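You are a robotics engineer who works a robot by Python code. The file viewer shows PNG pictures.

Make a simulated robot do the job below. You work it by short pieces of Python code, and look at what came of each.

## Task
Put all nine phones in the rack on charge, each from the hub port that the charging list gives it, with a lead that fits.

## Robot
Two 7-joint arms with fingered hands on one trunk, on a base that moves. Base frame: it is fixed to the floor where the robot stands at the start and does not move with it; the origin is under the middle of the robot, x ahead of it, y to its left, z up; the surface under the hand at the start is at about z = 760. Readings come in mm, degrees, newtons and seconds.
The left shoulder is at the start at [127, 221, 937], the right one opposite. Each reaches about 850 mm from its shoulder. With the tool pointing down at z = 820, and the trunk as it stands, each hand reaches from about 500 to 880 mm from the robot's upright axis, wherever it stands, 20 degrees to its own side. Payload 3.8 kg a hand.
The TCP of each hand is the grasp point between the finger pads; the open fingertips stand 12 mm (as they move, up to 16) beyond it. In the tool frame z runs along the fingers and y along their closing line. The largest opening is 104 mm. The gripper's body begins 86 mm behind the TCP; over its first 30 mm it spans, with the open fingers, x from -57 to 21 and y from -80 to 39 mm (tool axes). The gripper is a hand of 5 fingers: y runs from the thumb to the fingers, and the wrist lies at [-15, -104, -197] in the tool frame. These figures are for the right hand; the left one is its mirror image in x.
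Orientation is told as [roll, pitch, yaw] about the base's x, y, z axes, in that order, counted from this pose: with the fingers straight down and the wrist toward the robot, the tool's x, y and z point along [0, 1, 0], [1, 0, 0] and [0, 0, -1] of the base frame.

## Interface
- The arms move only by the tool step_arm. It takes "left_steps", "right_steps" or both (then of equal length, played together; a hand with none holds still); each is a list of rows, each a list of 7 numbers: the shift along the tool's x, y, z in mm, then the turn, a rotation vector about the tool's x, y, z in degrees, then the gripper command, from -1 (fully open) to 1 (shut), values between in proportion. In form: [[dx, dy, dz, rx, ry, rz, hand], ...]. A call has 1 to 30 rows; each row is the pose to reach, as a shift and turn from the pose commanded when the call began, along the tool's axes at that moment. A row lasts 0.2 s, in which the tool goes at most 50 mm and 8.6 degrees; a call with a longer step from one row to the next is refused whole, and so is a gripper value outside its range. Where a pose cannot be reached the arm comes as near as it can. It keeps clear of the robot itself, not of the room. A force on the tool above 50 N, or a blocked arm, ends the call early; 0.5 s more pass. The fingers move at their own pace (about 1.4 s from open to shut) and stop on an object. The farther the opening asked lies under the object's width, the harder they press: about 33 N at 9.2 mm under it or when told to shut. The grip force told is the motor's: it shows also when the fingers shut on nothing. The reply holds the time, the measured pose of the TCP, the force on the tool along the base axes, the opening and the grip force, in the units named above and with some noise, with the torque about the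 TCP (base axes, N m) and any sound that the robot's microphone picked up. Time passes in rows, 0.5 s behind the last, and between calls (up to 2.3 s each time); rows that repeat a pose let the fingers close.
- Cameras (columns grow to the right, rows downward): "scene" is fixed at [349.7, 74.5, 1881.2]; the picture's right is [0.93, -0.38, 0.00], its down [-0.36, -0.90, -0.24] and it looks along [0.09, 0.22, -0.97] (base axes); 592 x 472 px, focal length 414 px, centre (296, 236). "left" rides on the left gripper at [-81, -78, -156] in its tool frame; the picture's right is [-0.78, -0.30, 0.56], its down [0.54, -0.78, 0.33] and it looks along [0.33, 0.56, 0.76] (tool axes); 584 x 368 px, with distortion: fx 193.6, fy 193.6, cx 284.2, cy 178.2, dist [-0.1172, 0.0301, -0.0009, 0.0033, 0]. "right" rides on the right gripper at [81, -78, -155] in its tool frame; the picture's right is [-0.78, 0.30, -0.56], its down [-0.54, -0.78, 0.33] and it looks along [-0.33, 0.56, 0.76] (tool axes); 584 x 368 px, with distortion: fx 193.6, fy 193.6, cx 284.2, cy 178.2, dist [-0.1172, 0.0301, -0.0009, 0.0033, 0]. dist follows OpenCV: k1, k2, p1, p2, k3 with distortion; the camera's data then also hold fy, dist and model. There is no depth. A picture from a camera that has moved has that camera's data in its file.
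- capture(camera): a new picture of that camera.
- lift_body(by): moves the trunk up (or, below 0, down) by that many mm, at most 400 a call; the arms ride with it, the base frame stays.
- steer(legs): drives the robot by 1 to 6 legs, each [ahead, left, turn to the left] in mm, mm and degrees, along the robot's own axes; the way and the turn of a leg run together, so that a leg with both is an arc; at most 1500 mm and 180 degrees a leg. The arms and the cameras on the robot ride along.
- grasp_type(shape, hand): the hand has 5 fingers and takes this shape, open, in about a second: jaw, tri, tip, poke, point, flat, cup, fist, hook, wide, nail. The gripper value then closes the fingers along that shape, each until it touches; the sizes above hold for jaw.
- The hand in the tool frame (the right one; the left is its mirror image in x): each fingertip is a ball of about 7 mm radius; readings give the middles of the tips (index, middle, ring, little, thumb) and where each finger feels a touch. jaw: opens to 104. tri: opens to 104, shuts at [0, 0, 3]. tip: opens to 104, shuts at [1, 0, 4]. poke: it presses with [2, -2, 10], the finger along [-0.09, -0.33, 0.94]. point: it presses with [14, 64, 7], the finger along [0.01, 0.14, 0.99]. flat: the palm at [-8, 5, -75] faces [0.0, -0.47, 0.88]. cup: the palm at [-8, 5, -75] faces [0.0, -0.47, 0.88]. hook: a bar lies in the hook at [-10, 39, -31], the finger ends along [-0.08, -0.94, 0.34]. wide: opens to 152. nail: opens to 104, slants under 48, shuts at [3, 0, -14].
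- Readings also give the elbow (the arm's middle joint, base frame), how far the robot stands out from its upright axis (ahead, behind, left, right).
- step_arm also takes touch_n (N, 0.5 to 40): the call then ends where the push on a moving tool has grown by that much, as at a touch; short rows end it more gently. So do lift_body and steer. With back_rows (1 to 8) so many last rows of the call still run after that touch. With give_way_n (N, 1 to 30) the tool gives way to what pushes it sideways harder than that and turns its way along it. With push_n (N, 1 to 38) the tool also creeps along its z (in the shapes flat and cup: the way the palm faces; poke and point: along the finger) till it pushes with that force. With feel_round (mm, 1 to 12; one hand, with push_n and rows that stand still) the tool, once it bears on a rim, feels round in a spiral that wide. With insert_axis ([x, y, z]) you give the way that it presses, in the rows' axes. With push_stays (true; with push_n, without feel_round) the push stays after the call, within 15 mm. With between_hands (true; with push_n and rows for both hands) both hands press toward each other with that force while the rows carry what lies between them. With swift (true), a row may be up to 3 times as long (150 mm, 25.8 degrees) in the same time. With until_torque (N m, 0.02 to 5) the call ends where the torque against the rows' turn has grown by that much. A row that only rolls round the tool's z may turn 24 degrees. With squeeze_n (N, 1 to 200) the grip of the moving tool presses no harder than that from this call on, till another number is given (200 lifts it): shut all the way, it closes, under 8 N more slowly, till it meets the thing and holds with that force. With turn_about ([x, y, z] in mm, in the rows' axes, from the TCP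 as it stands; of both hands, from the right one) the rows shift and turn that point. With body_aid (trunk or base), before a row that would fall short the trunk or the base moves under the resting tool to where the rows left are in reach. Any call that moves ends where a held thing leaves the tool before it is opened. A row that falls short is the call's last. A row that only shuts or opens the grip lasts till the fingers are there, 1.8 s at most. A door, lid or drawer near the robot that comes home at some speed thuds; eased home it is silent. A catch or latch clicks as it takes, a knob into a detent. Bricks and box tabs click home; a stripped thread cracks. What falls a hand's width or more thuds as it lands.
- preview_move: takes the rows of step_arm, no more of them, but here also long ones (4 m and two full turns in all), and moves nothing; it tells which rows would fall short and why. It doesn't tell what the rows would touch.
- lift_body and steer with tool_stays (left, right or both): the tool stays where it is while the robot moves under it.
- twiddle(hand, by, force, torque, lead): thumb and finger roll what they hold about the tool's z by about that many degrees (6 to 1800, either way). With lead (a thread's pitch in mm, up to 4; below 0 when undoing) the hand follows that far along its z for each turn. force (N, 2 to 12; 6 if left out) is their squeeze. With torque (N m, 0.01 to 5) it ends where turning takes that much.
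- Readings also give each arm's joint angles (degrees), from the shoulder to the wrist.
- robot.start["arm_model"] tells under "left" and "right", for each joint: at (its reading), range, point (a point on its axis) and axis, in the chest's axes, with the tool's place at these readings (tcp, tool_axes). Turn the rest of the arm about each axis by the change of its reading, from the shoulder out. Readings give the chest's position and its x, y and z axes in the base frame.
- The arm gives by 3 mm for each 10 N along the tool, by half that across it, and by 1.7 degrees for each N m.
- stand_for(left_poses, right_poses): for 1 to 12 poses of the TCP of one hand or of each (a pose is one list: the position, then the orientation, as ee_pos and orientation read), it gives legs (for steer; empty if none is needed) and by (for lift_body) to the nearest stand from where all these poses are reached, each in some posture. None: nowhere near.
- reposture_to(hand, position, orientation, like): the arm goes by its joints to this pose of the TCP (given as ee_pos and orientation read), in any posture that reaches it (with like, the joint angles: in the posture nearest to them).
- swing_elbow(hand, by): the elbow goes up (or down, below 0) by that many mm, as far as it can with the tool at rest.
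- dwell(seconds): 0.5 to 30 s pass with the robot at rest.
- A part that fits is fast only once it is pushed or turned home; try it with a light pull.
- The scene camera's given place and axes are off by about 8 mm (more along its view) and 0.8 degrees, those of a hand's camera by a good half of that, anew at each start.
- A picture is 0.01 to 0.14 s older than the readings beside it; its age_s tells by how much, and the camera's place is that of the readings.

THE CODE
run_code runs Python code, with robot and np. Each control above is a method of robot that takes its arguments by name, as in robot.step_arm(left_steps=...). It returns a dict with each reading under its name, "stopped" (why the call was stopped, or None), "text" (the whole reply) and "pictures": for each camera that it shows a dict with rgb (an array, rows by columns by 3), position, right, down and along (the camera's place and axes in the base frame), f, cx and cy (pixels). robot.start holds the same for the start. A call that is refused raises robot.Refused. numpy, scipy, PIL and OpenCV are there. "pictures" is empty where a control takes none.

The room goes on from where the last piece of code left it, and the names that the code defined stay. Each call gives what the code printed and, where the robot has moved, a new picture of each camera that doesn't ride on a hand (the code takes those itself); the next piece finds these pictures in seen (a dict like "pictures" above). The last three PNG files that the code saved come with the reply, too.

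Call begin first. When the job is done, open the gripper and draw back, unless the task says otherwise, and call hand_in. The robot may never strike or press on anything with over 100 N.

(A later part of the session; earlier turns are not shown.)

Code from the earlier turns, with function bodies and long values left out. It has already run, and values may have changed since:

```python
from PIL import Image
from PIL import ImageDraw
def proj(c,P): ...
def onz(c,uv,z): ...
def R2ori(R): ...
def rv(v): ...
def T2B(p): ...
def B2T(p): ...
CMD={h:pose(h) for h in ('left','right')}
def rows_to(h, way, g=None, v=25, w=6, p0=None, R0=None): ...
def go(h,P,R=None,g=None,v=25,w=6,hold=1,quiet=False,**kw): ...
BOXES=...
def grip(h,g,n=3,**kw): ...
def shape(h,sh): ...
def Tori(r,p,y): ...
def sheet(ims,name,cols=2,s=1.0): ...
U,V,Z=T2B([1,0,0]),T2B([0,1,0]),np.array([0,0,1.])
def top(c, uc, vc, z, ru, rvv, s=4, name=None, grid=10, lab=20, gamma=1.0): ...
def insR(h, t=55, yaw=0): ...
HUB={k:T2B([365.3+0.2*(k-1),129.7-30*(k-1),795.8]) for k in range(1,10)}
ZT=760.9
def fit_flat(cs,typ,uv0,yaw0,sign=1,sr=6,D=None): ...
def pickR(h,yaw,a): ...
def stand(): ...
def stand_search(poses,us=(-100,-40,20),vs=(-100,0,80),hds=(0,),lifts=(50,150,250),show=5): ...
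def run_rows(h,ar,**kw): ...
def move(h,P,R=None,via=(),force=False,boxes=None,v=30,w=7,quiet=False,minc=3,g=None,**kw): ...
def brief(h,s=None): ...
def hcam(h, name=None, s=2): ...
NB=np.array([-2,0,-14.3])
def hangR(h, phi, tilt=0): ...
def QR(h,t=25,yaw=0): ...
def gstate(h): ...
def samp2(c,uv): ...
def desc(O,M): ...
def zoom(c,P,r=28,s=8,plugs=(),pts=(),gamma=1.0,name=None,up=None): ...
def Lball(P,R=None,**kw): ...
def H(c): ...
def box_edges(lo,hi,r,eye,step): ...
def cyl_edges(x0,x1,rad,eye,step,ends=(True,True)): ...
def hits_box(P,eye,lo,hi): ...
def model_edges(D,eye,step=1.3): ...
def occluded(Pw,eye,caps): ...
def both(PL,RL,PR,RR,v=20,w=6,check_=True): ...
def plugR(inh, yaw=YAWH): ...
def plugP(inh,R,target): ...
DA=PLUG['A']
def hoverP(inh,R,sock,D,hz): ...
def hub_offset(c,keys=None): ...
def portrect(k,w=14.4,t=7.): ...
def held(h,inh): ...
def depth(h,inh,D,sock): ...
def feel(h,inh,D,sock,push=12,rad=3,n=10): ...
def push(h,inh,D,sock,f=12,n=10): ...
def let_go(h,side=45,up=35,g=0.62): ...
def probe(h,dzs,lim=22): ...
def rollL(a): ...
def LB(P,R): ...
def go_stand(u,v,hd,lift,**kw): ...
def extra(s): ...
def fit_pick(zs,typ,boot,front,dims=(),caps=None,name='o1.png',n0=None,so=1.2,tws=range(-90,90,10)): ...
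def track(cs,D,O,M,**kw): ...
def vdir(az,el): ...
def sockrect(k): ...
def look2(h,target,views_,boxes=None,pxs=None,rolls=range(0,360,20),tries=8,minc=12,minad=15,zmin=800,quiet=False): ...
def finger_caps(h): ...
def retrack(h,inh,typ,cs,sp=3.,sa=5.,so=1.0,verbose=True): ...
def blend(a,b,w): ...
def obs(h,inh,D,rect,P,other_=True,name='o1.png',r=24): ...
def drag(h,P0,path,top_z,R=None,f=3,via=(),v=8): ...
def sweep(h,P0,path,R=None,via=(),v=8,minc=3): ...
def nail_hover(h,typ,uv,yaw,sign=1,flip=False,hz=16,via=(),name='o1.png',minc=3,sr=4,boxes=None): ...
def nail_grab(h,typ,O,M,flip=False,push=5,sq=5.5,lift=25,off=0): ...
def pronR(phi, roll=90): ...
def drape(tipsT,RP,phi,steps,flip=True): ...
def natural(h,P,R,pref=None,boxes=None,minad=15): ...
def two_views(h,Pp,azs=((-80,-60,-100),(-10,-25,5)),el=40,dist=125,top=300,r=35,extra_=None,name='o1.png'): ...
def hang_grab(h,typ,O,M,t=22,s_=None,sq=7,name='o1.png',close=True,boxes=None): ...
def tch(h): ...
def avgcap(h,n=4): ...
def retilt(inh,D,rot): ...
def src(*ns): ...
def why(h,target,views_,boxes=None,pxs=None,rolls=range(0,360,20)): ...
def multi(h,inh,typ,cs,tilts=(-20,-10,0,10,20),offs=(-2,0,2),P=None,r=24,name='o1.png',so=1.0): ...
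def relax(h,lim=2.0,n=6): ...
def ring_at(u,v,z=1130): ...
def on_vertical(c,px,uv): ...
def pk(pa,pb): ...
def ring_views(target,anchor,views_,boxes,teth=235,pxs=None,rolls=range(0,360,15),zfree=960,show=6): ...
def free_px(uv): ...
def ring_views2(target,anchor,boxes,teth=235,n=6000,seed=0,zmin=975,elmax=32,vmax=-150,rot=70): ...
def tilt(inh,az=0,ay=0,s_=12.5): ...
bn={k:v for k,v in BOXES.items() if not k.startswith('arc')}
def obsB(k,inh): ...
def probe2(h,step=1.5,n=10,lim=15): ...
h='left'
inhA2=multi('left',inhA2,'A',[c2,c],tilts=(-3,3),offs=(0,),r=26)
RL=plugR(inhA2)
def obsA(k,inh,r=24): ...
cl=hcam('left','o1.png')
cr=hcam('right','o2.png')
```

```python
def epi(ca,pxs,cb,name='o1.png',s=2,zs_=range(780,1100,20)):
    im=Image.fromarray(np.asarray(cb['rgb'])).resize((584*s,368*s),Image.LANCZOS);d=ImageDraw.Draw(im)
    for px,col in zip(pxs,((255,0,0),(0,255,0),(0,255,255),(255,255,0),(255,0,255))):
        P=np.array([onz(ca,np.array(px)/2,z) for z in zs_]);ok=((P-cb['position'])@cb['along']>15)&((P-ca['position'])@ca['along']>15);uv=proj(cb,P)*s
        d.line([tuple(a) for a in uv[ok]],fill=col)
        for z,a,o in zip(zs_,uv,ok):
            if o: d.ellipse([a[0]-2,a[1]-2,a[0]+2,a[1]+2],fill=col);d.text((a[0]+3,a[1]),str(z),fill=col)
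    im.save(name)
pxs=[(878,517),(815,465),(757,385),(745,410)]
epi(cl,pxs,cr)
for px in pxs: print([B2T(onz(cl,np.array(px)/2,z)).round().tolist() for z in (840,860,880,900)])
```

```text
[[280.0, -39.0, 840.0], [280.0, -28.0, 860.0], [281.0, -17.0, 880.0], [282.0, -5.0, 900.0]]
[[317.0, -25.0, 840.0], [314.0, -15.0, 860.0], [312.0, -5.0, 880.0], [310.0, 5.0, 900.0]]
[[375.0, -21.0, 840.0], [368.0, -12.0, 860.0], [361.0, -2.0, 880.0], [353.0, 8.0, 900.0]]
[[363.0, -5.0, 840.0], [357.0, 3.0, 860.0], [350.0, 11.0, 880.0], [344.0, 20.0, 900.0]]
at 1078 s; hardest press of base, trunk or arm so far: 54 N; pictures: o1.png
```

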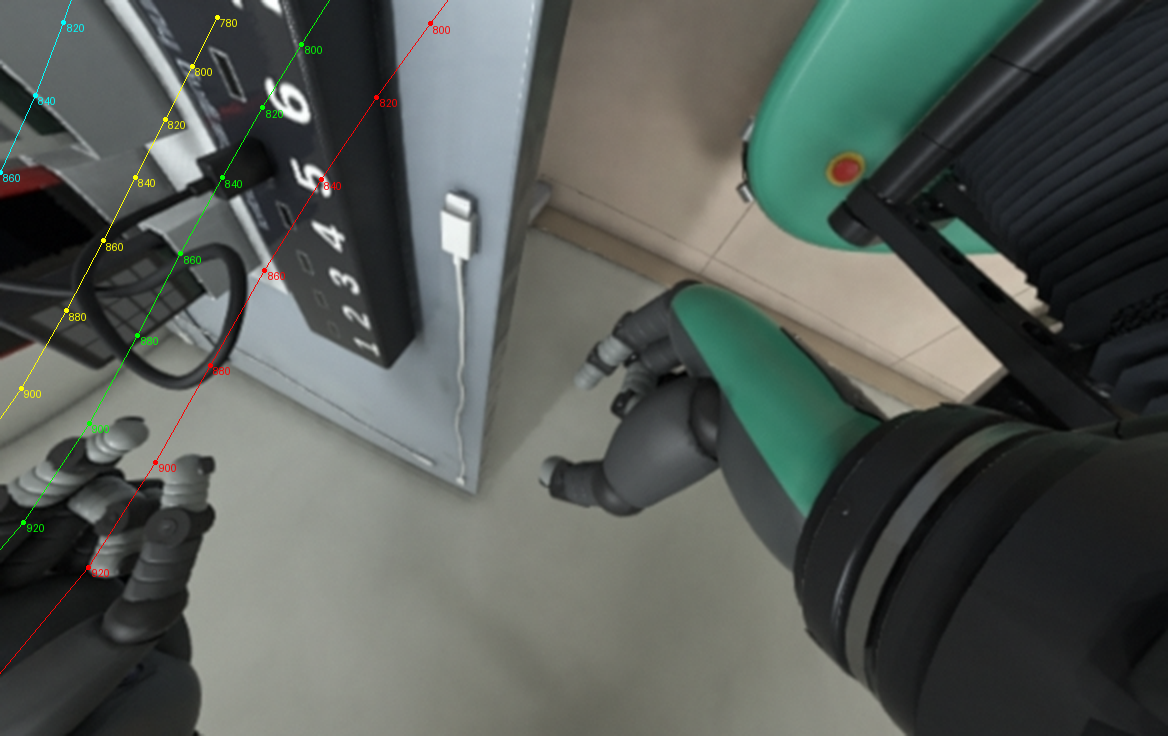

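```python
move('right',T2B([180,-150,900]),CMD['right'][1],boxes=bn)
bl=dict(BOXES,loop=([275,-35,845],[400,25,905]))
Pl=T2B([335,-5,875]);cs=[]
for vs in ([(0,80,170),(-30,80,180),(30,80,190)],[(-90,30,170),(-80,35,180),(-100,35,190)]):
    c_=look2('left',Pl,vs,boxes=bl,quiet=True)
    if c_ is not None: cs.append(c_)
zs=[zoom(c_,Pl,75,4.5,gamma=.6) for c_ in cs];sheet(zs,'o1.png')
```

```text
right T [ 180.7 -148.9  900.8] ori [89.5, 85.2, -11.5] F [-0.9  0.5 -0.2] gap 41.3 gf 0.1 q [-31  81 -19 139  61 -12 151] elb [ -75 -559 1169]
   view (0, 80, 170, (370, 280))
   view (-90, 30, 170, (480, 200))
at 1084 s; hardest press of base, trunk or arm so far: 54 N; pictures: scene, o1.png
```

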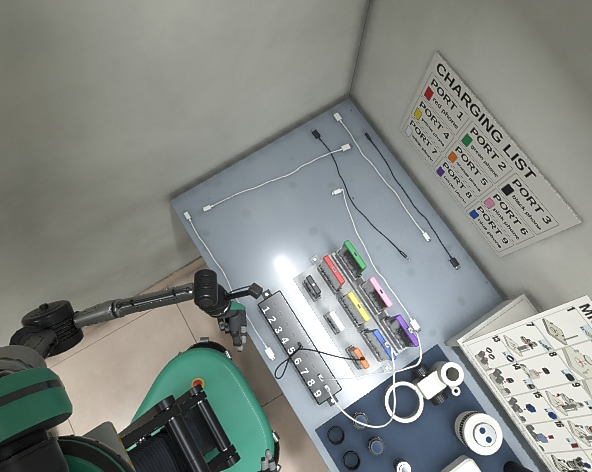

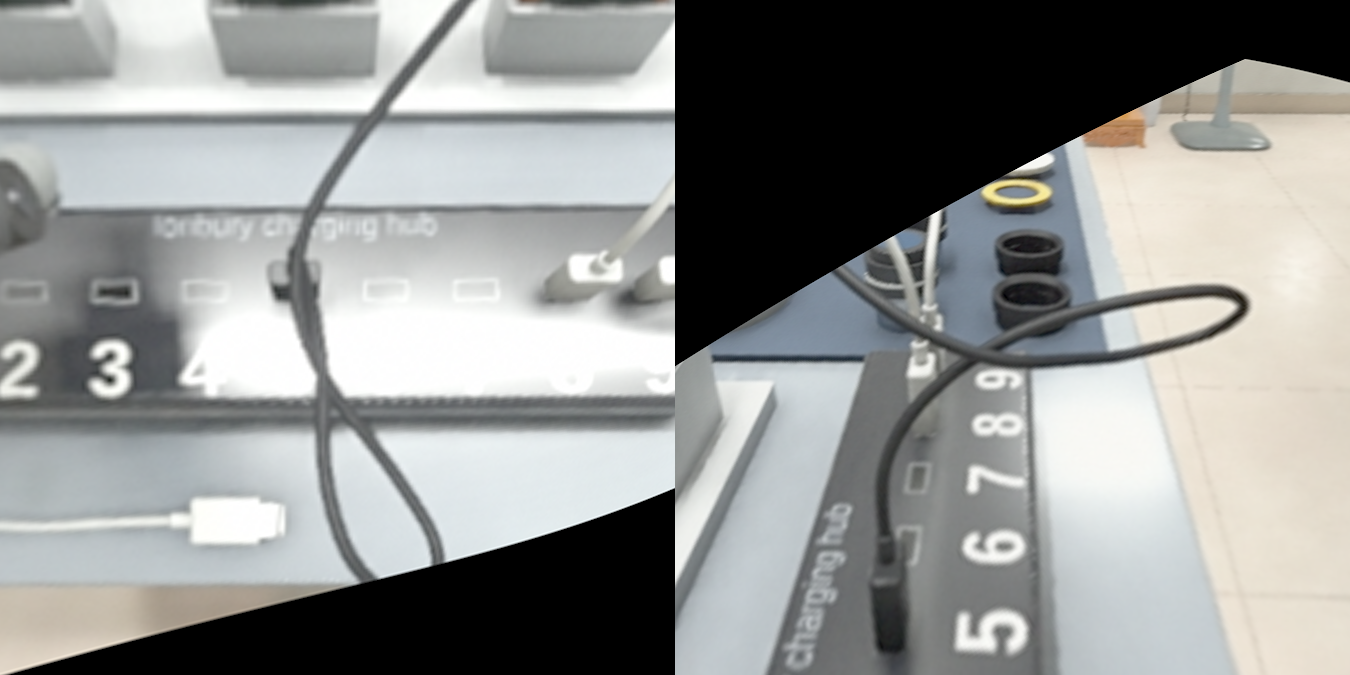

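```python
grip('left',1.0,3,squeeze_n=3)
R=Tori(0,-15,0)
r=move('left',T2B([300,-60,930]),R,via=[(T2B([290,100,960]),R)],boxes=dict(bn))
if r:
    go('left',T2B([300,-58,838]),R,v=12,touch_n=4)
    ar=rows_to('left',[(T2B([305,35,838]),R),(T2B([330,75,838]),R),(T2B([385,95,838]),R)],None,8,6);run_rows('left',ar,touch_n=4);brief('left')
cl=hcam('left','o1.png')
```

```text
NOT MOVED
  check 19 rows ikerr 12.3 margin 0 (37, 'h3-hub') arm 93 q [  9.   9. -49. 126. -29. -88.  44.] | left hand would fall short: row 12, 13 (row 12: joint 4 at its end (1 is at the shoulder); short by 4.0 mm and 2.0 degrees; another posture of the arm reaches the last pose; with body_aid the robot looks for a place from which the rows are in reach)
at 1086 s; hardest press of base, trunk or arm so far: 54 N; pictures: scene, o1.png
```

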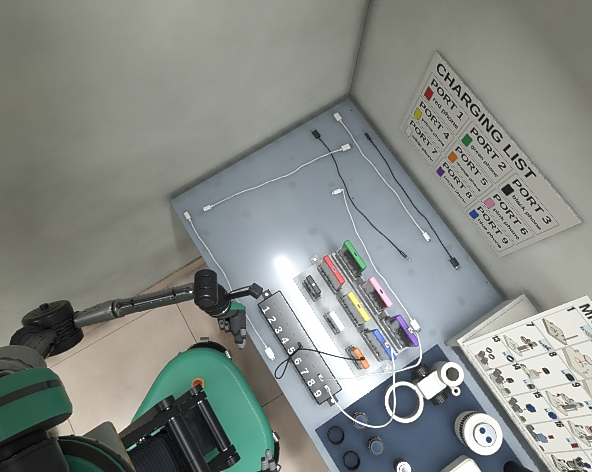

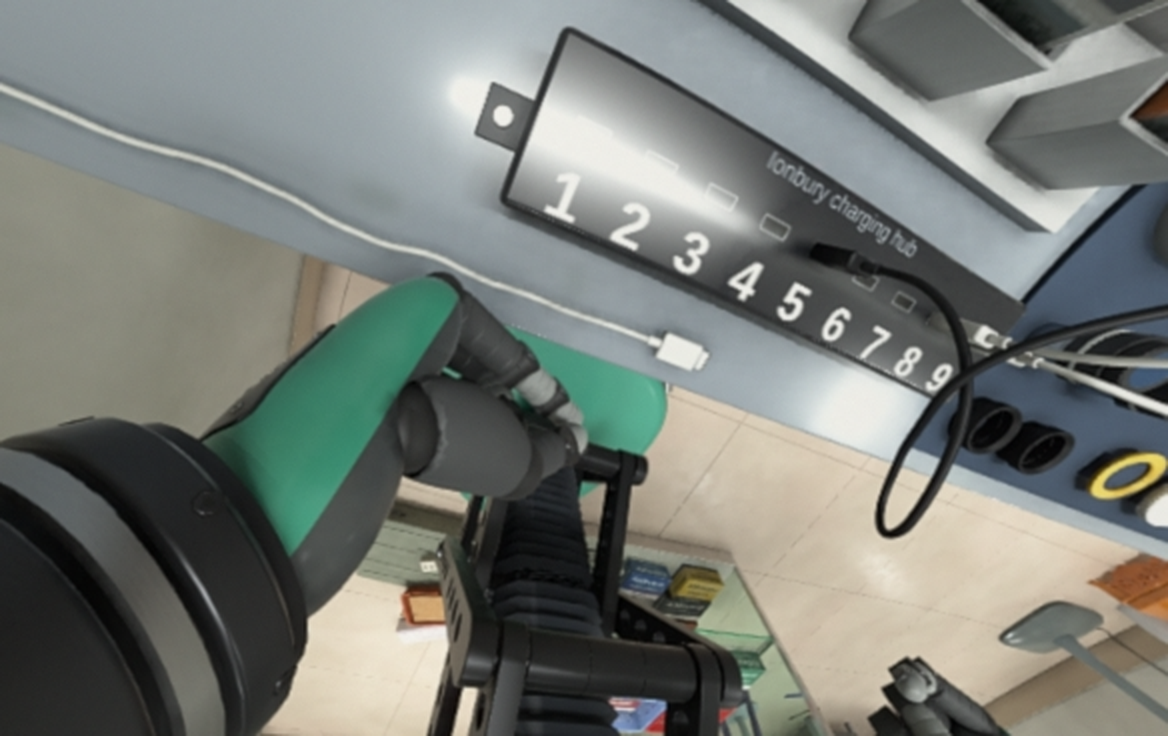

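```python
move('right',T2B([330,-320,1100]),hangR('right',60),via=[(T2B([230,-260,1000]),CMD['right'][1])])
R=Tori(0,-5,0)
r=move('left',T2B([310,-58,925]),R,via=[(T2B([310,150,900]),QR('left',15,-20)),(T2B([340,70,935]),R)],boxes=dict(bn))
if r:
    go('left',T2B([308,-56,838]),R,v=12,touch_n=4)
    ar=rows_to('left',[(T2B([308,35,838]),R),(T2B([330,75,838]),R),(T2B([385,95,838]),R)],None,8,6);run_rows('left',ar,touch_n=4);brief('left')
cl=hcam('left','o1.png')
```

```text
right T [ 331.5 -321.8 1101.5] ori [90.0, -0.2, -19.3] F [-0.5  0.7 -0.3] gap 41.3 gf 0.0 q [-26  26  29 133  90 -31  42] elb [-173 -414  993]
left T [311.3 -58.7 927. ] ori [-0.2, -5.2, 10.7] F [-0.9 -0.   0.1] gap 0.2 gf 3.0 q [ 26  14 -52 122  -8 -99  52] elb [ 56 220 968]
left T [307.  -55.7 838.4] ori [-0.2, -5.2, 10.7] F [ 0.1 -0.3  0.5] gap 0.2 gf 3.2 q [ 19  18 -56 114 -13 -85  58] elb [ 22 236 957]
left T [384.4  94.7 838.1] ori [-0.2, -5.2, 10.6] F [ 0.7  0.1 -0.1] gap 0.2 gf 3.2 q [ 20  38 -40 113   9 -69  50] elb [  20  334 1000]
at 1110 s; hardest press of base, trunk or arm so far: 54 N; pictures: scene, o1.png
```

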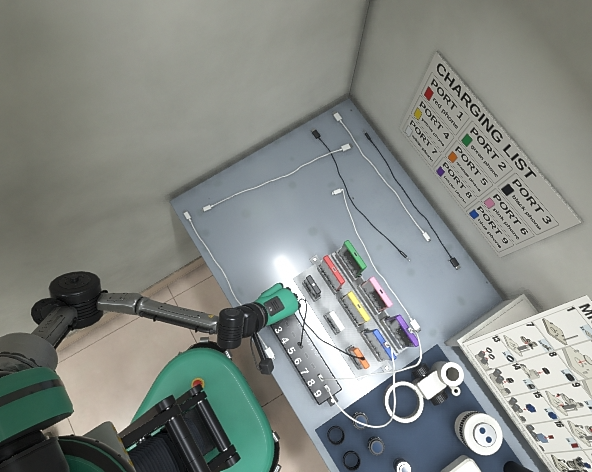

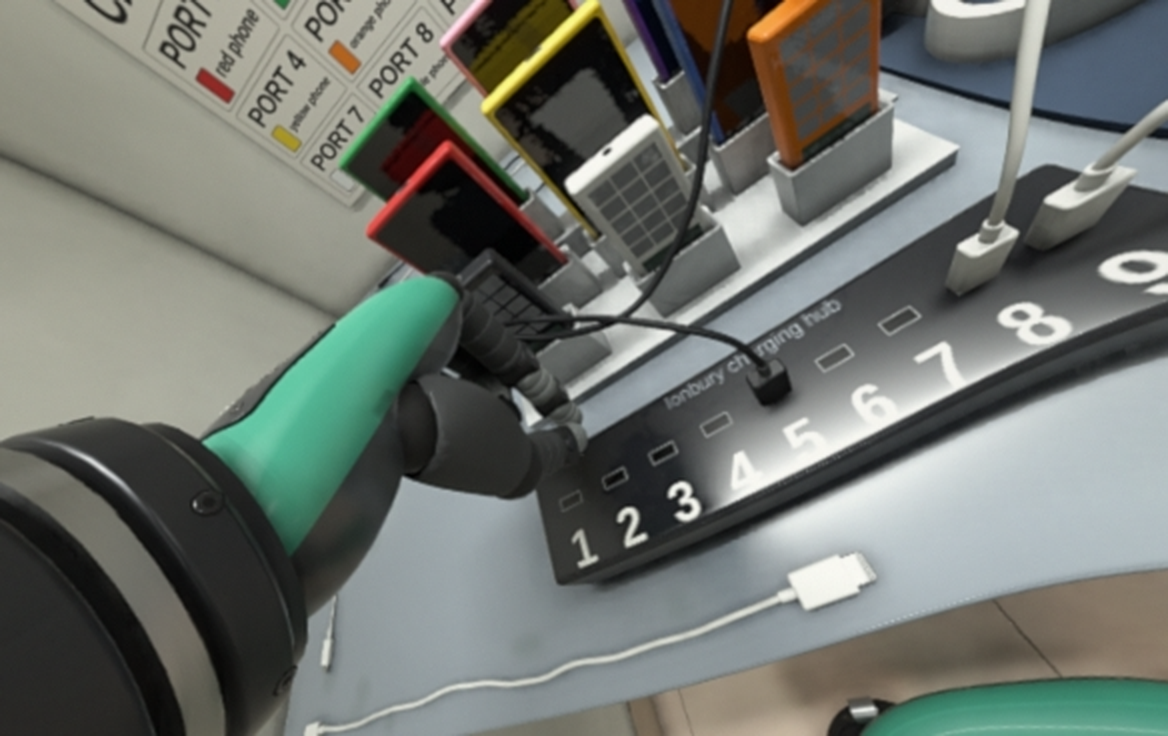

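```python
go('left',T2B([345,95,845]),R,v=8,touch_n=4,quiet=True);go('left',T2B([335,110,920]),R,v=15)
cl=hcam('left','o1.png')
go('left',T2B([345,210,900]),QR('left',20,-25),v=15)
cl2=hcam('left','o2.png')
```

```text
left T [335.7 109.4 921.3] ori [-0.2, -5.2, 10.7] F [ 0.4  0.1 -0.5] gap 0.2 gf 3.1 q [ 18  46 -34 132  16 -81  51] elb [   9  368 1027]
left T [345.2 209.9 901.6] ori [-19.8, 0.0, -14.4] F [ 0.7  0.5 -0.2] gap 0.2 gf 3.2 q [ 10  66 -18 108  86 -52  -3] elb [ -29  435 1104]
at 1116 s; hardest press of base, trunk or arm so far: 54 N; pictures: scene, o1.png, o2.png
```

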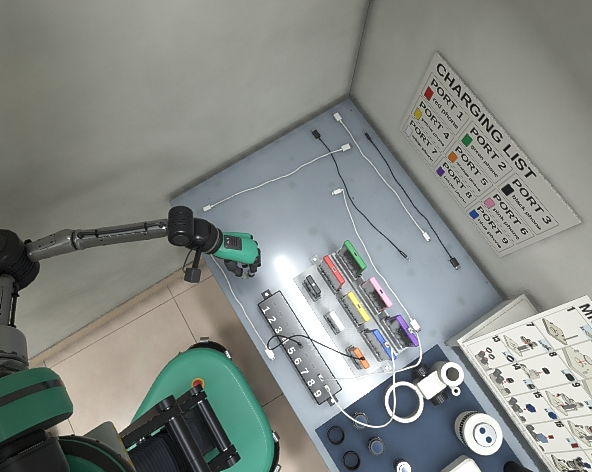

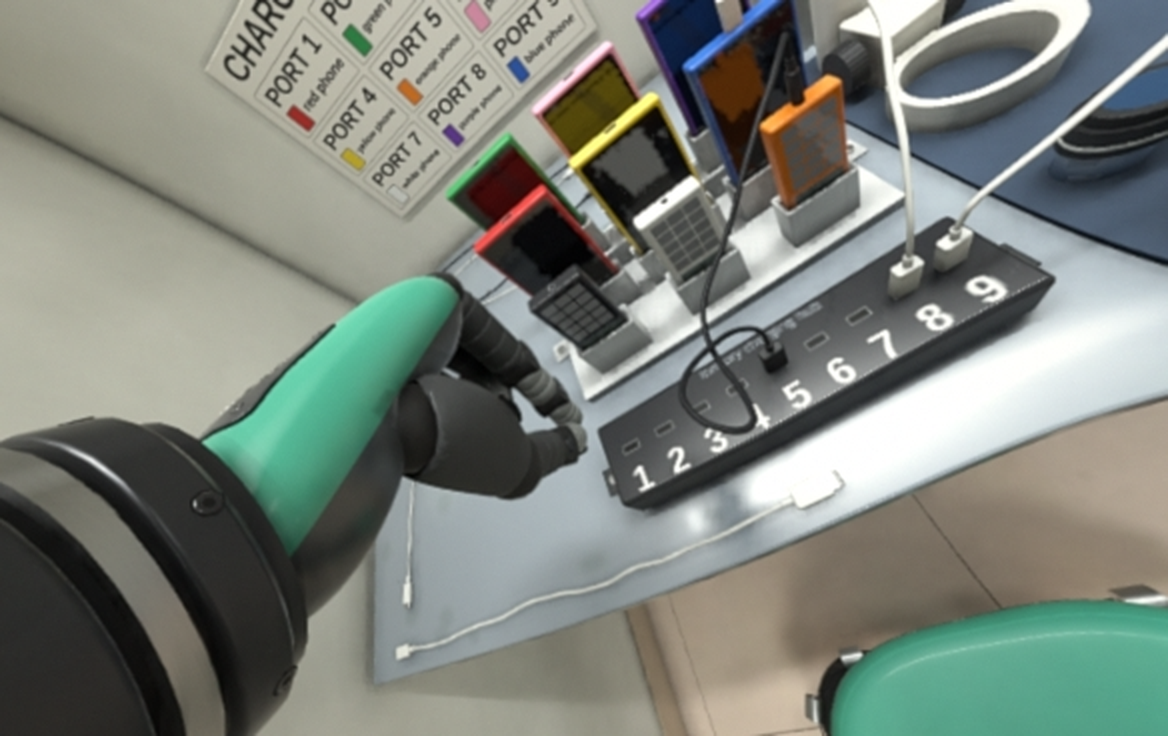

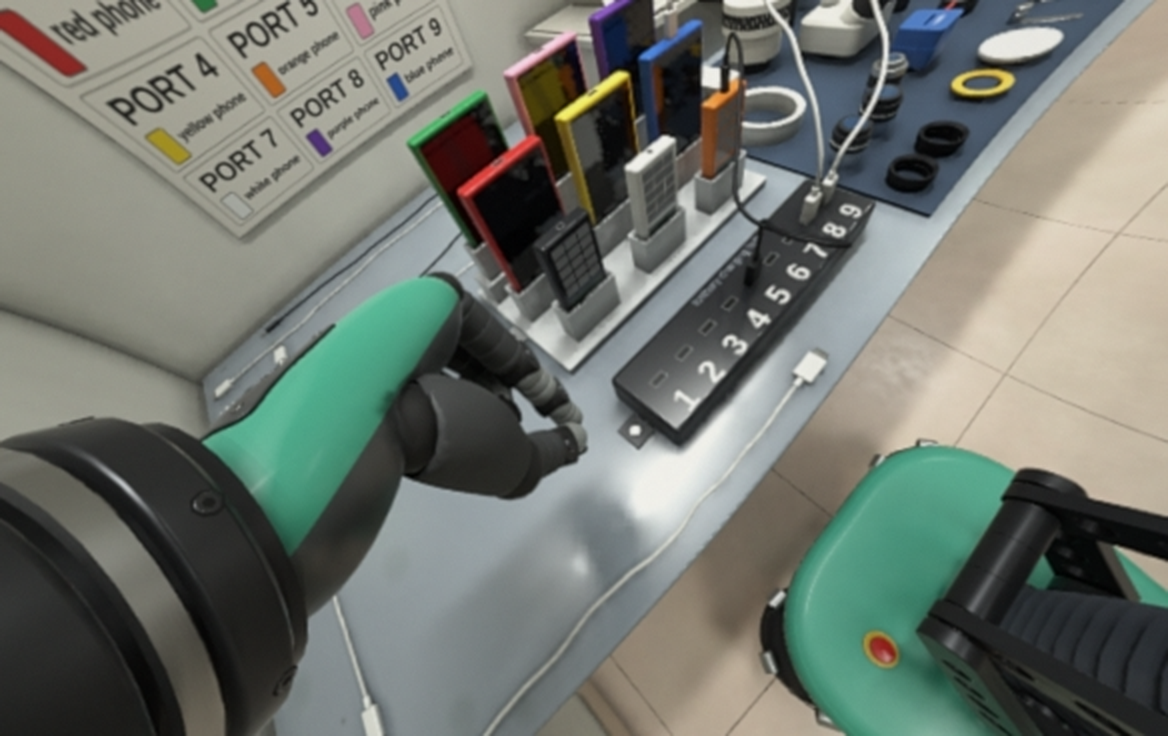

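```python
BOXES['loop5']=([300,0,840],[400,80,900])
for a in (0,8,14):
    R=pickR('left',92+180,-a)@rv([-3,0,0]);P=T2B([729,489,ZT+7.5])-R@NB
    print(a,R2ori(R).round(1) if hasattr(R2ori(R),'round') else R2ori(R))
    out=stand_search([('left',P,R),('left',P+Z*80,R)],us=(0,35),vs=(-53,),hds=(0,),lifts=(50,150),show=2)
```

```text
0 [ 0.  -3.  12.5]
  stand (0, -53, 0, 50) -7 [([84, 40, -19, 33, 51, -61, -26], (-7, 'wrist-lwall'))]
  stand (35, -53, 0, 50) -7 [([70, 48, -15, 52, 54, -65, -18], (-7, 'wrist-lwall'))]
8 [ 8.  -3.  12.1]
  stand (0, -53, 0, 50) 12 [([79, 42, -21, 43, 45, -60, -20], (12, 'h2-lwall')), ([88, 43, -23, 44, 44, -69, -20], (12, 'h2-lwall'))]
  stand (35, -53, 0, 50) 12 [([67, 49, -17, 59, 48, -64, -15], (12, 'h2-lwall')), ([77, 50, -18, 59, 47, -73, -14], (12, 'h2-lwall'))]
14 [14.  -2.9 11.8]
  stand (0, -53, 0, 50) 17 [([77, 43, -23, 48, 40, -60, -17], (17, 'h2-lwall')), ([85, 44, -24, 49, 40, -68, -17], (17, 'h2-lwall'))]
  stand (35, -53, 0, 50) 17 [([66, 49, -19, 63, 42, -63, -12], (17, 'h2-lwall')), ([75, 50, -20, 64, 43, -72, -13], (17, 'h2-lwall'))]
at 1116 s; hardest press of base, trunk or arm so far: 54 N; pictures: none, as the robot has not moved
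```

```python
NAIL=[0.]
def nailR(h,yaw): return pickR(h,yaw,-NAIL[0])@rv([-3,0,0])
natural('right',T2B([360,-300,1270]),hangR('right',60),pref=[-20,50,20,125,20,-20,130])
move('left',T2B([480,330,1130]),Tori(5,-10,15))
go_stand(10,-53,0,50)
brief('left');brief('right')
shape('left','nail');grip('left',0.48,1)
NAIL[0]=10
R=nailR('left',92+180)
move('left',T2B([700,465,ZT+60])-R@NB,R)
c=hcam('left','o2.png');top(c,740,460,ZT+4,90,110,s=5,name='o1.png',grid=10,lab=20)
O,M=fit_flat([c],'A',(729,491),92,sign=-1,sr=6)
```

```text
right T [ 360.2 -300.5 1270.3] ori [89.8, -0.1, -19.5] F [0.1 0.4 0.1] gap 41.3 gf 0.0 q [-41  69  56 138  61 -19 114] elb [-116 -555 1160]
left T [ 480.4  329.7 1130. ] ori [4.9, -10.0, 25.6] F [-0.1 -0.3  1. ] gap 0.2 gf 2.9 q [ 56  56 -28 101  39 -87  34] elb [  83  403 1143]
  >> the right hand was carried 42.0 mm aside
  stand now [ 10.5 -53.7  -0.   51. ] [608.0, 358.0, 537.0, 545.0] [86.0, -38.7, 1016.3]
left T [591.2 328.3 931.7] ori [4.8, -10.2, 25.5] F [-0.7 -0.1 -0.9] gap 0.2 gf 2.4 q [ 57  55  -6 116  39 -99  31] elb [245 404 886]
right T [ 510.6 -300.8  999.6] ori [85.8, 6.4, -20.0] F [0.  0.1 0.1] gap 41.3 gf 0.0 q [-15  54  48 144  72 -35  98] elb [  45 -522  859]
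left T [699.8 469.  805. ] ori [9.9, -3.0, 11.8] F [0.2 0.3 0.4] gap 27.5 gf 0.2 q [ 66  49 -14  68  43 -71 -10] elb [282 384 893]
  fit A centre [727.5 490.1] yaw 90.6 score 3.96
at 1130 s; hardest press of base, trunk or arm so far: 54 N; pictures: scene, o2.png, o1.png
```

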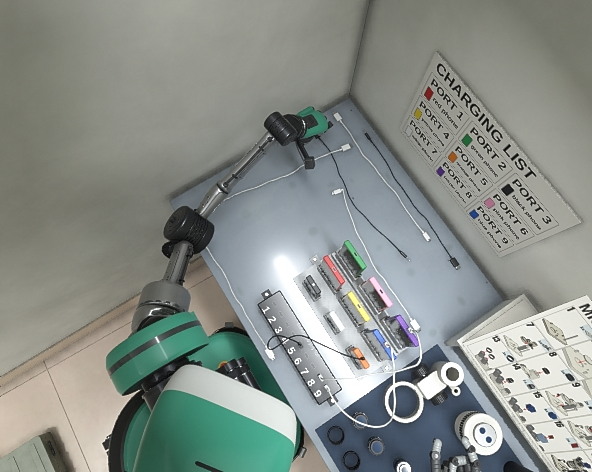

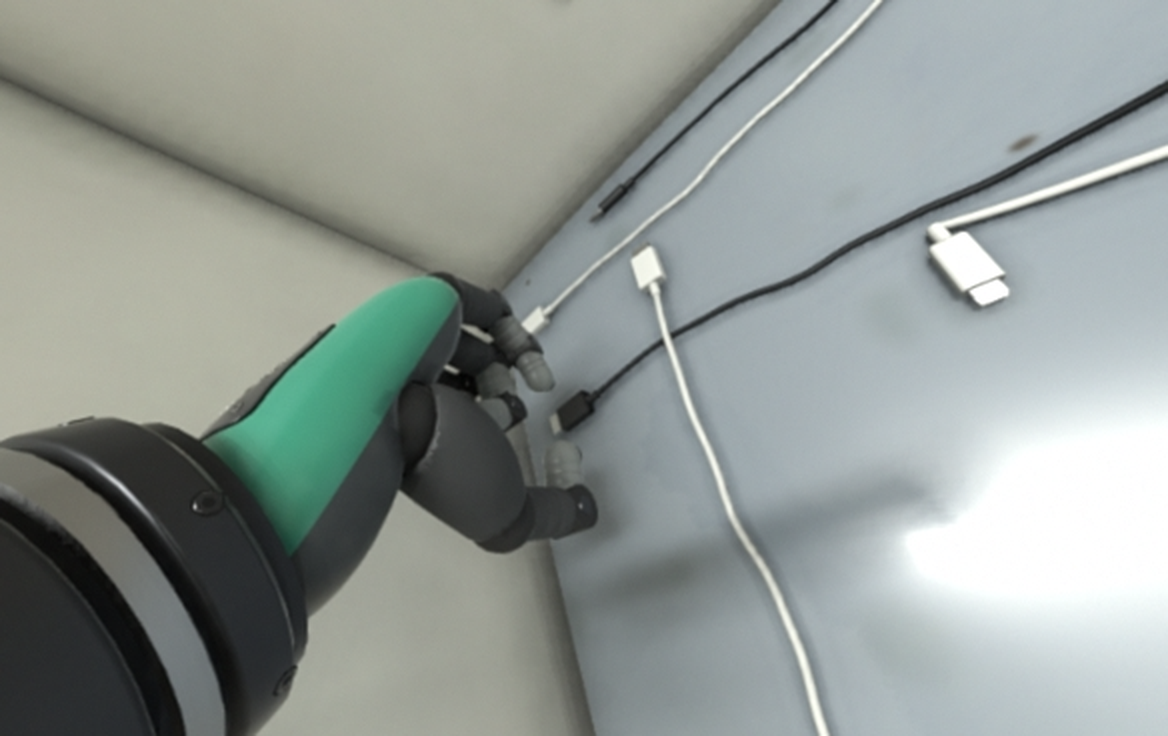

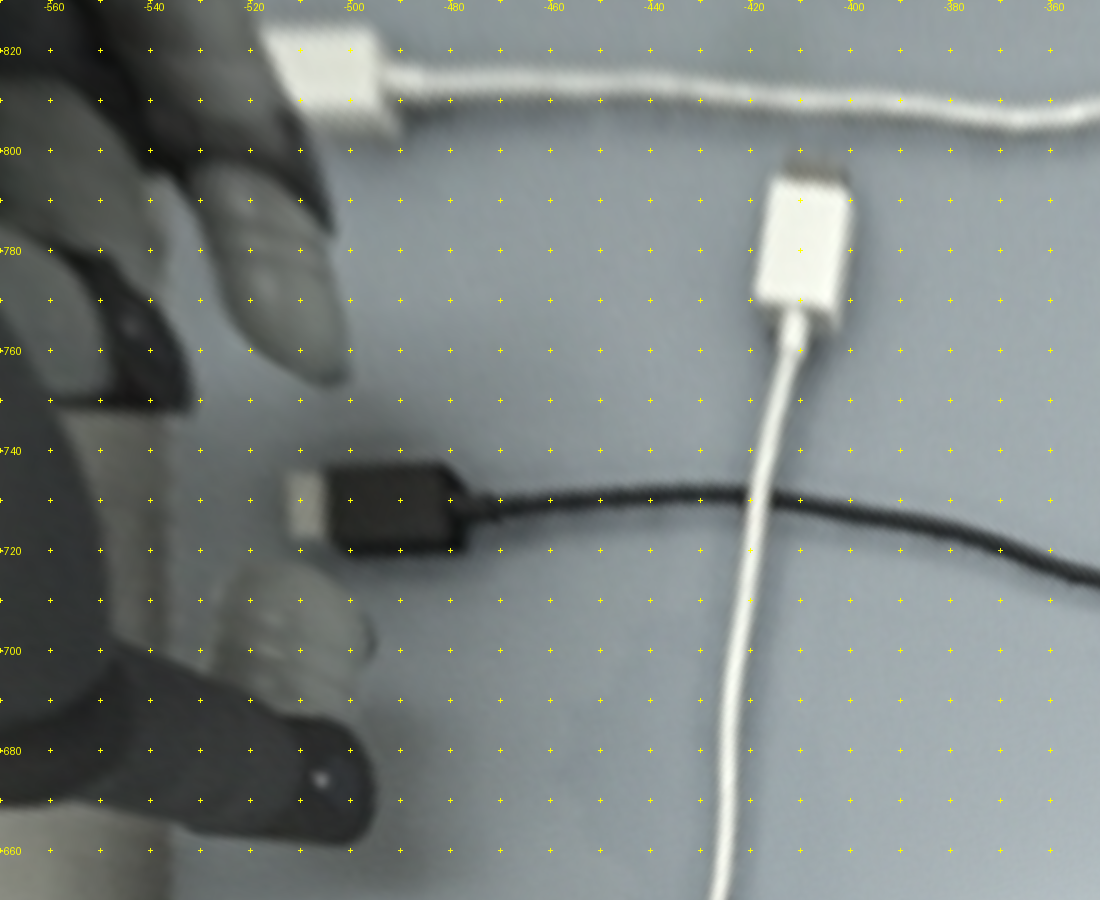

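```python
h='left';R=nailR('left',90.6+180)
s=go(h,T2B([727.5,488,ZT+26])-R@NB,R,v=6,touch_n=4)
if not s['stopped']:
    ok=nail_grab('left','A',O,M,flip=True,off=1.5);print(ok)
c=hcam('left','o1.png')
```

```text
left T [727.3 492.2 772.2] ori [9.7, -2.8, 10.8] F [-0.5 -0.4  0.5] gap 27.5 gf 0.0 q [ 73  44 -17  52  43 -64 -19] elb [308 362 899]
   left t 1138.0 gap 11.5 gf 5.0 tips [[-3.0, 12.1, -13.4], [-3.3, -15.2, -14.1]] left_touch: [[-2.0, 6.2, -9.4], -, -, -, [-3.4, -10.4, -10.2]]
   left t 1139.5 gap 9.8 gf 3.1 tips [[-4.2, 10.9, -13.0], [-1.4, -15.1, -14.6]] left_touch: [[-0.5, 5.6, -7.4], -, -, -, [-1.3, -9.3, -11.2]]
True
at 1140 s; hardest press of base, trunk or arm so far: 54 N; pictures: scene, o1.png
```

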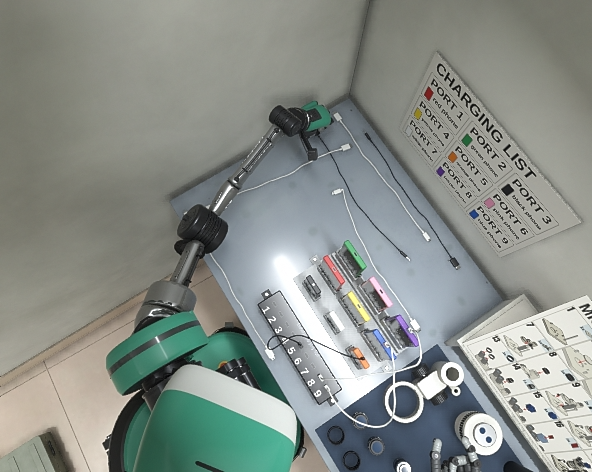

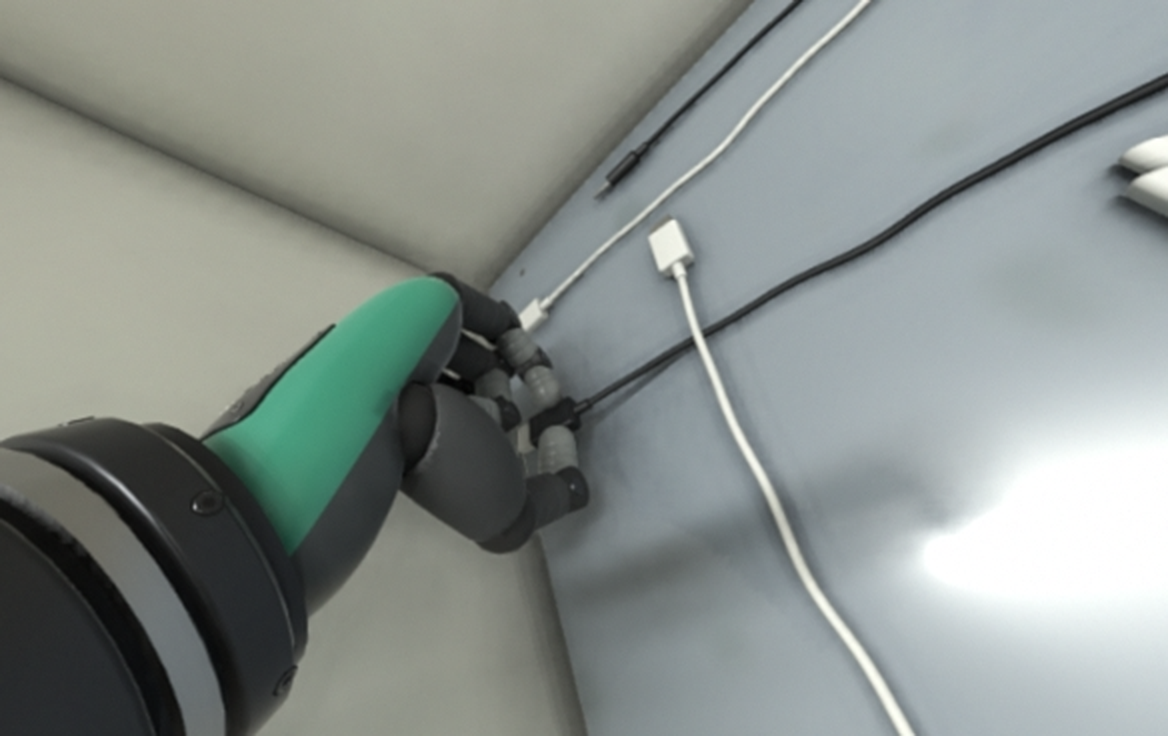

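```python
r=Lball([770,462,835],v=6);gstate(h)
c=hcam('left','o1.png')
```

```text
left T [771.2 464.4 821.5] ori [10.2, -2.9, 10.7] F [-0.1  0.8  0.3] gap 10.8 gf 3.5 q [ 90  36 -21  36  37 -64 -21] elb [353 330 949]
   left t 1142.4 gap 10.8 gf 3.5 tips [[-2.9, 10.4, -14.9], [-2.7, -15.3, -14.8]] left_touch: [[0.5, 5.3, -9.0], -, -, -, [-3.7, -9.8, -11.2]]
at 1142 s; hardest press of base, trunk or arm so far: 54 N; pictures: scene, o1.png
```

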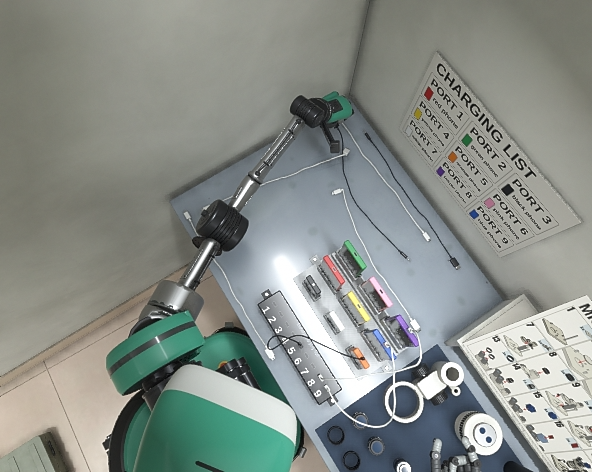

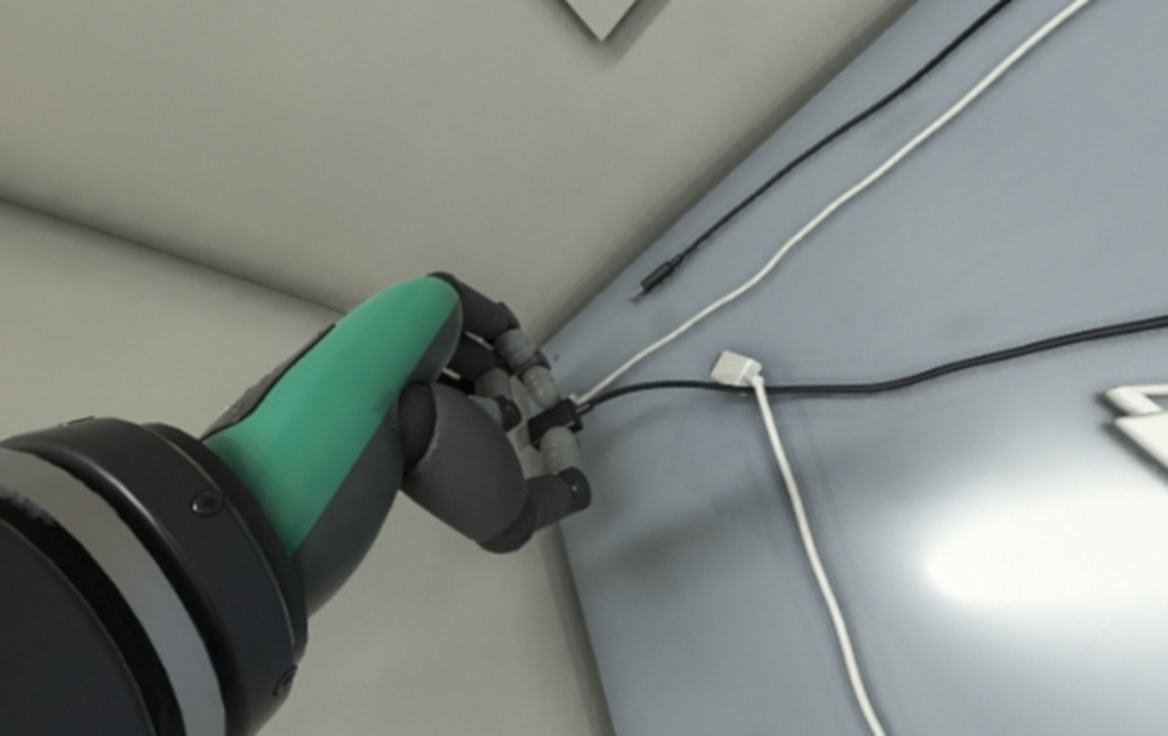

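```python
r=Lball([818,440,850],Tori(10,-24,0),v=6,w=3);gstate(h)
c=hcam('left','o1.png')
```

```text
left T [824.  443.2 836. ] ori [10.3, -24.1, 10.2] F [0.5 0.3 0.4] gap 10.8 gf 3.1 q [ 78  36 -16  48  38 -45 -17] elb [338 330 907]
   left t 1144.9 gap 10.8 gf 3.1 tips [[-2.9, 10.4, -14.9], [-2.7, -15.3, -14.8]] left_touch: [[1.4, 5.9, -8.5], -, -, -, [-2.5, -10.3, -11.4]]
at 1145 s; hardest press of base, trunk or arm so far: 54 N; pictures: scene, o1.png
```

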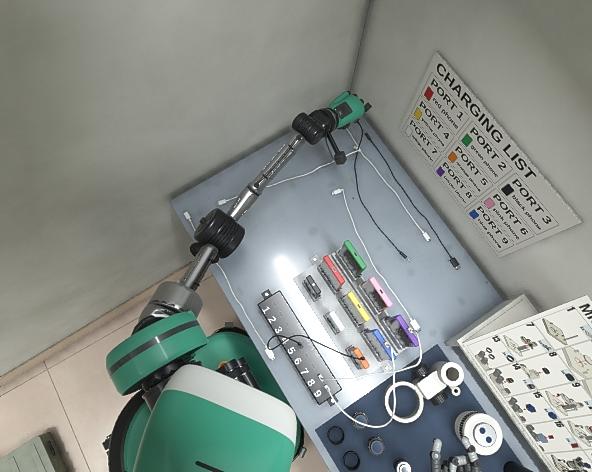

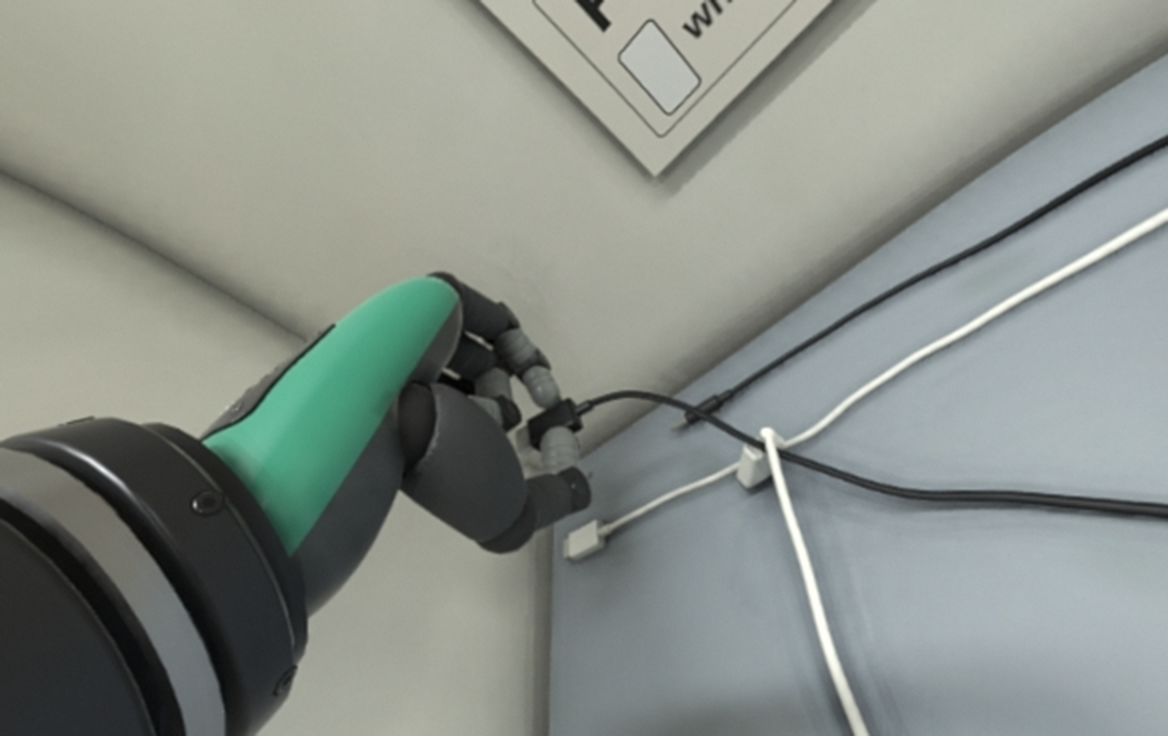

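```python
r=Lball([775,400,930],Tori(10,-24,0),v=7,w=3);gstate(h)
c=hcam('left','o1.png')
if r:
    go_stand(*stand()[:3],150);gstate(h)
    c=hcam('left','o2.png')
```

```text
left T [782.1 403.9 917.3] ori [10.4, -24.1, 10.2] F [-0.1 -0.2  0.7] gap 10.4 gf 2.9 q [ 74  41 -14  72  34 -61  -4] elb [316 352 897]
   left t 1149.8 gap 10.4 gf 2.9 tips [[-4.1, 11.0, -12.9], [-2.1, -15.2, -15.2]] left_touch: [[0.2, 7.0, -8.3], -, -, -, [-4.0, -9.2, -10.5]]
  stand now [ 15.8 -52.2  -0.  150. ] [806.0, 358.0, 503.0, 498.0] [45.6, -44.6, 1125.3]
   left t 1151.8 gap 10.4 gf 3.2 tips [[-4.1, 11.0, -12.9], [-2.1, -15.2, -15.2]] left_touch: [[-0.5, 6.6, -8.9], -, -, -, [-3.5, -10.2, -11.9]]
at 1152 s; hardest press of base, trunk or arm so far: 54 N; pictures: scene, o1.png, o2.png
```

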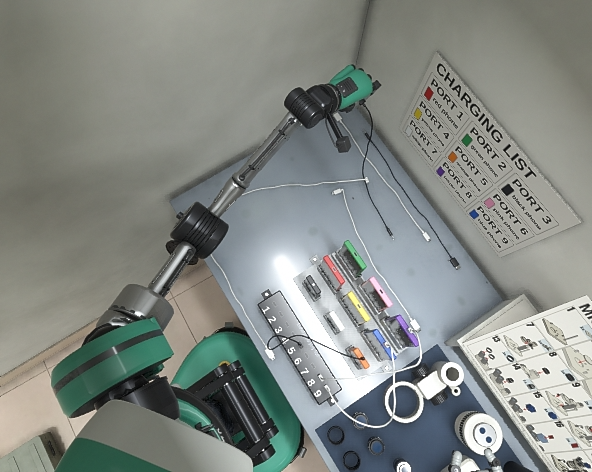

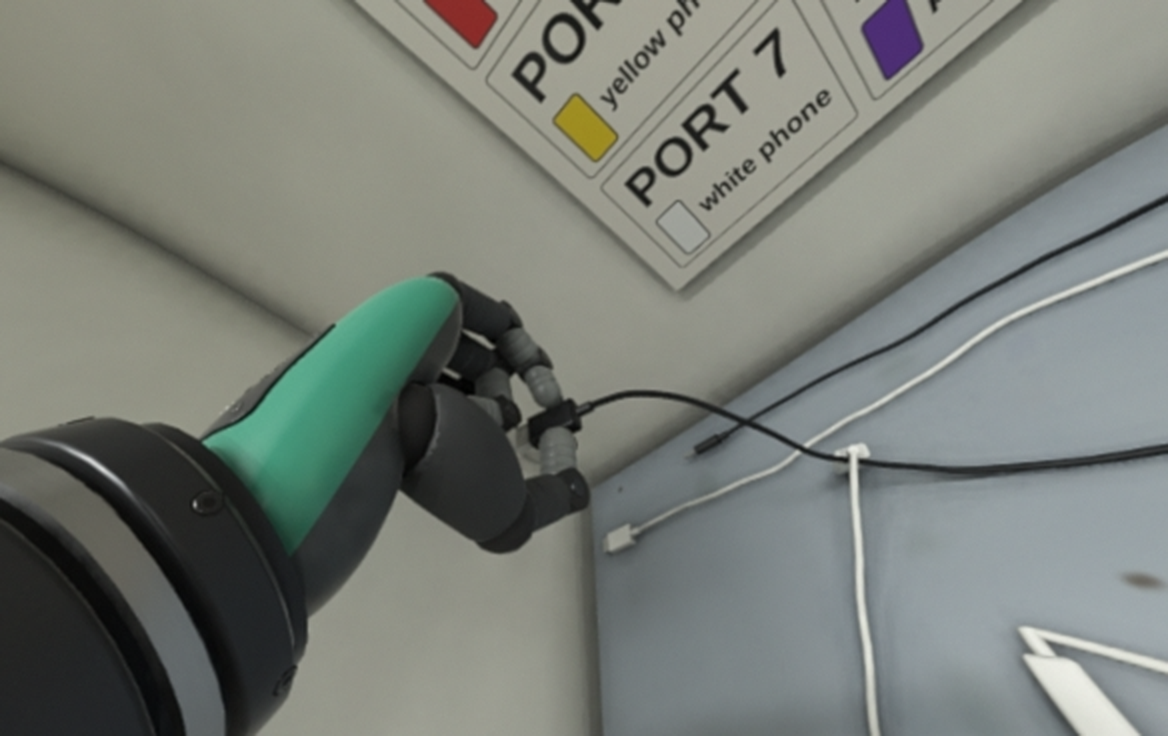

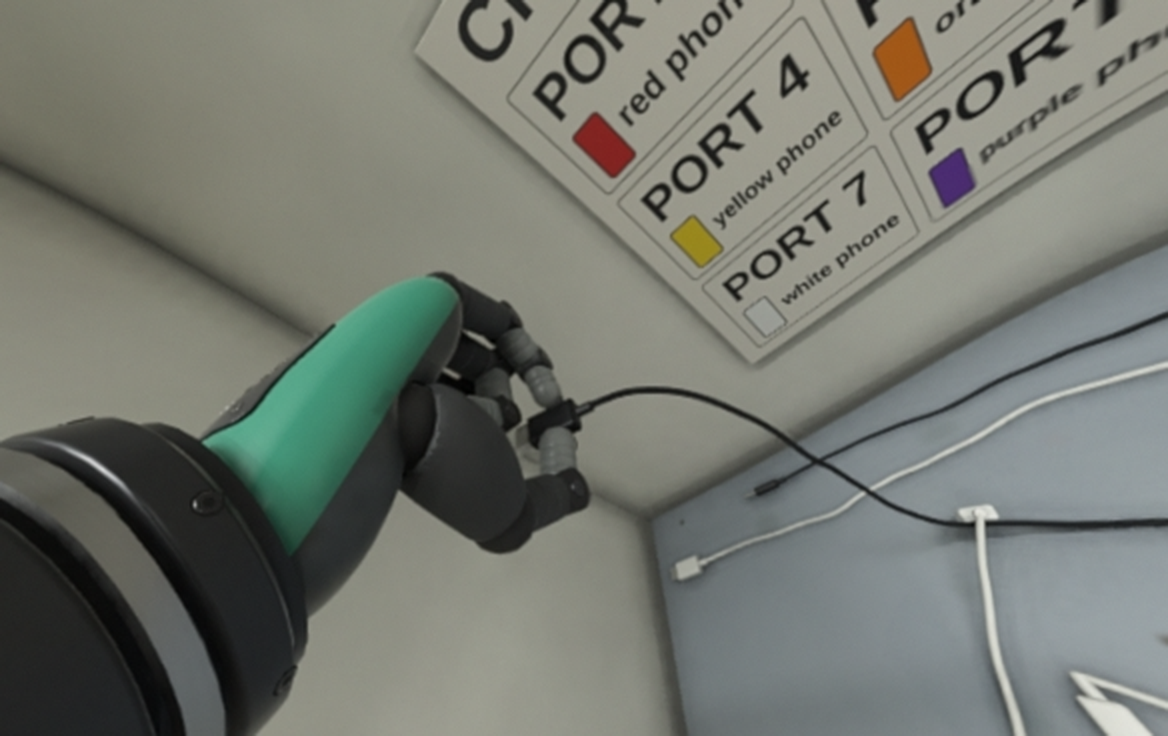

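```python
go_stand(*stand()[:3],250);gstate(h)
c=hcam('left','o1.png')
r=Lball([740,380,1200],insR('left',45,30),v=7,w=3);gstate(h)
c=hcam('left','o2.png')
```

```text
stand now [ 10.2 -52.6  -0.  250. ] [805.0, 358.0, 503.0, 463.0] [12.7, -51.1, 1229.4]
   left t 1153.6 gap 9.5 gf 3.5 tips [[-3.4, 11.6, -13.3], [-2.2, -14.8, -14.4]] left_touch: [[-0.3, 5.8, -8.0], -, -, -, [-3.1, -9.3, -11.5]]
left T [ 750.9  387.2 1193.9] ori [44.4, 0.0, -49.5] F [ 1.2 -0.2  0.2] gap 10.0 gf 3.0 q [ 86  30 -14  35  51 -70 -92] elb [ 304  307 1223]
   left t 1158.8 gap 10.0 gf 3.0 tips [[-3.4, 11.6, -13.3], [-3.0, -14.9, -15.2]] left_touch: [[0.8, 6.0, -7.7], -, -, -, [-3.0, -8.4, -11.4]]
at 1159 s; hardest press of base, trunk or arm so far: 54 N; pictures: scene, o1.png, o2.png
```

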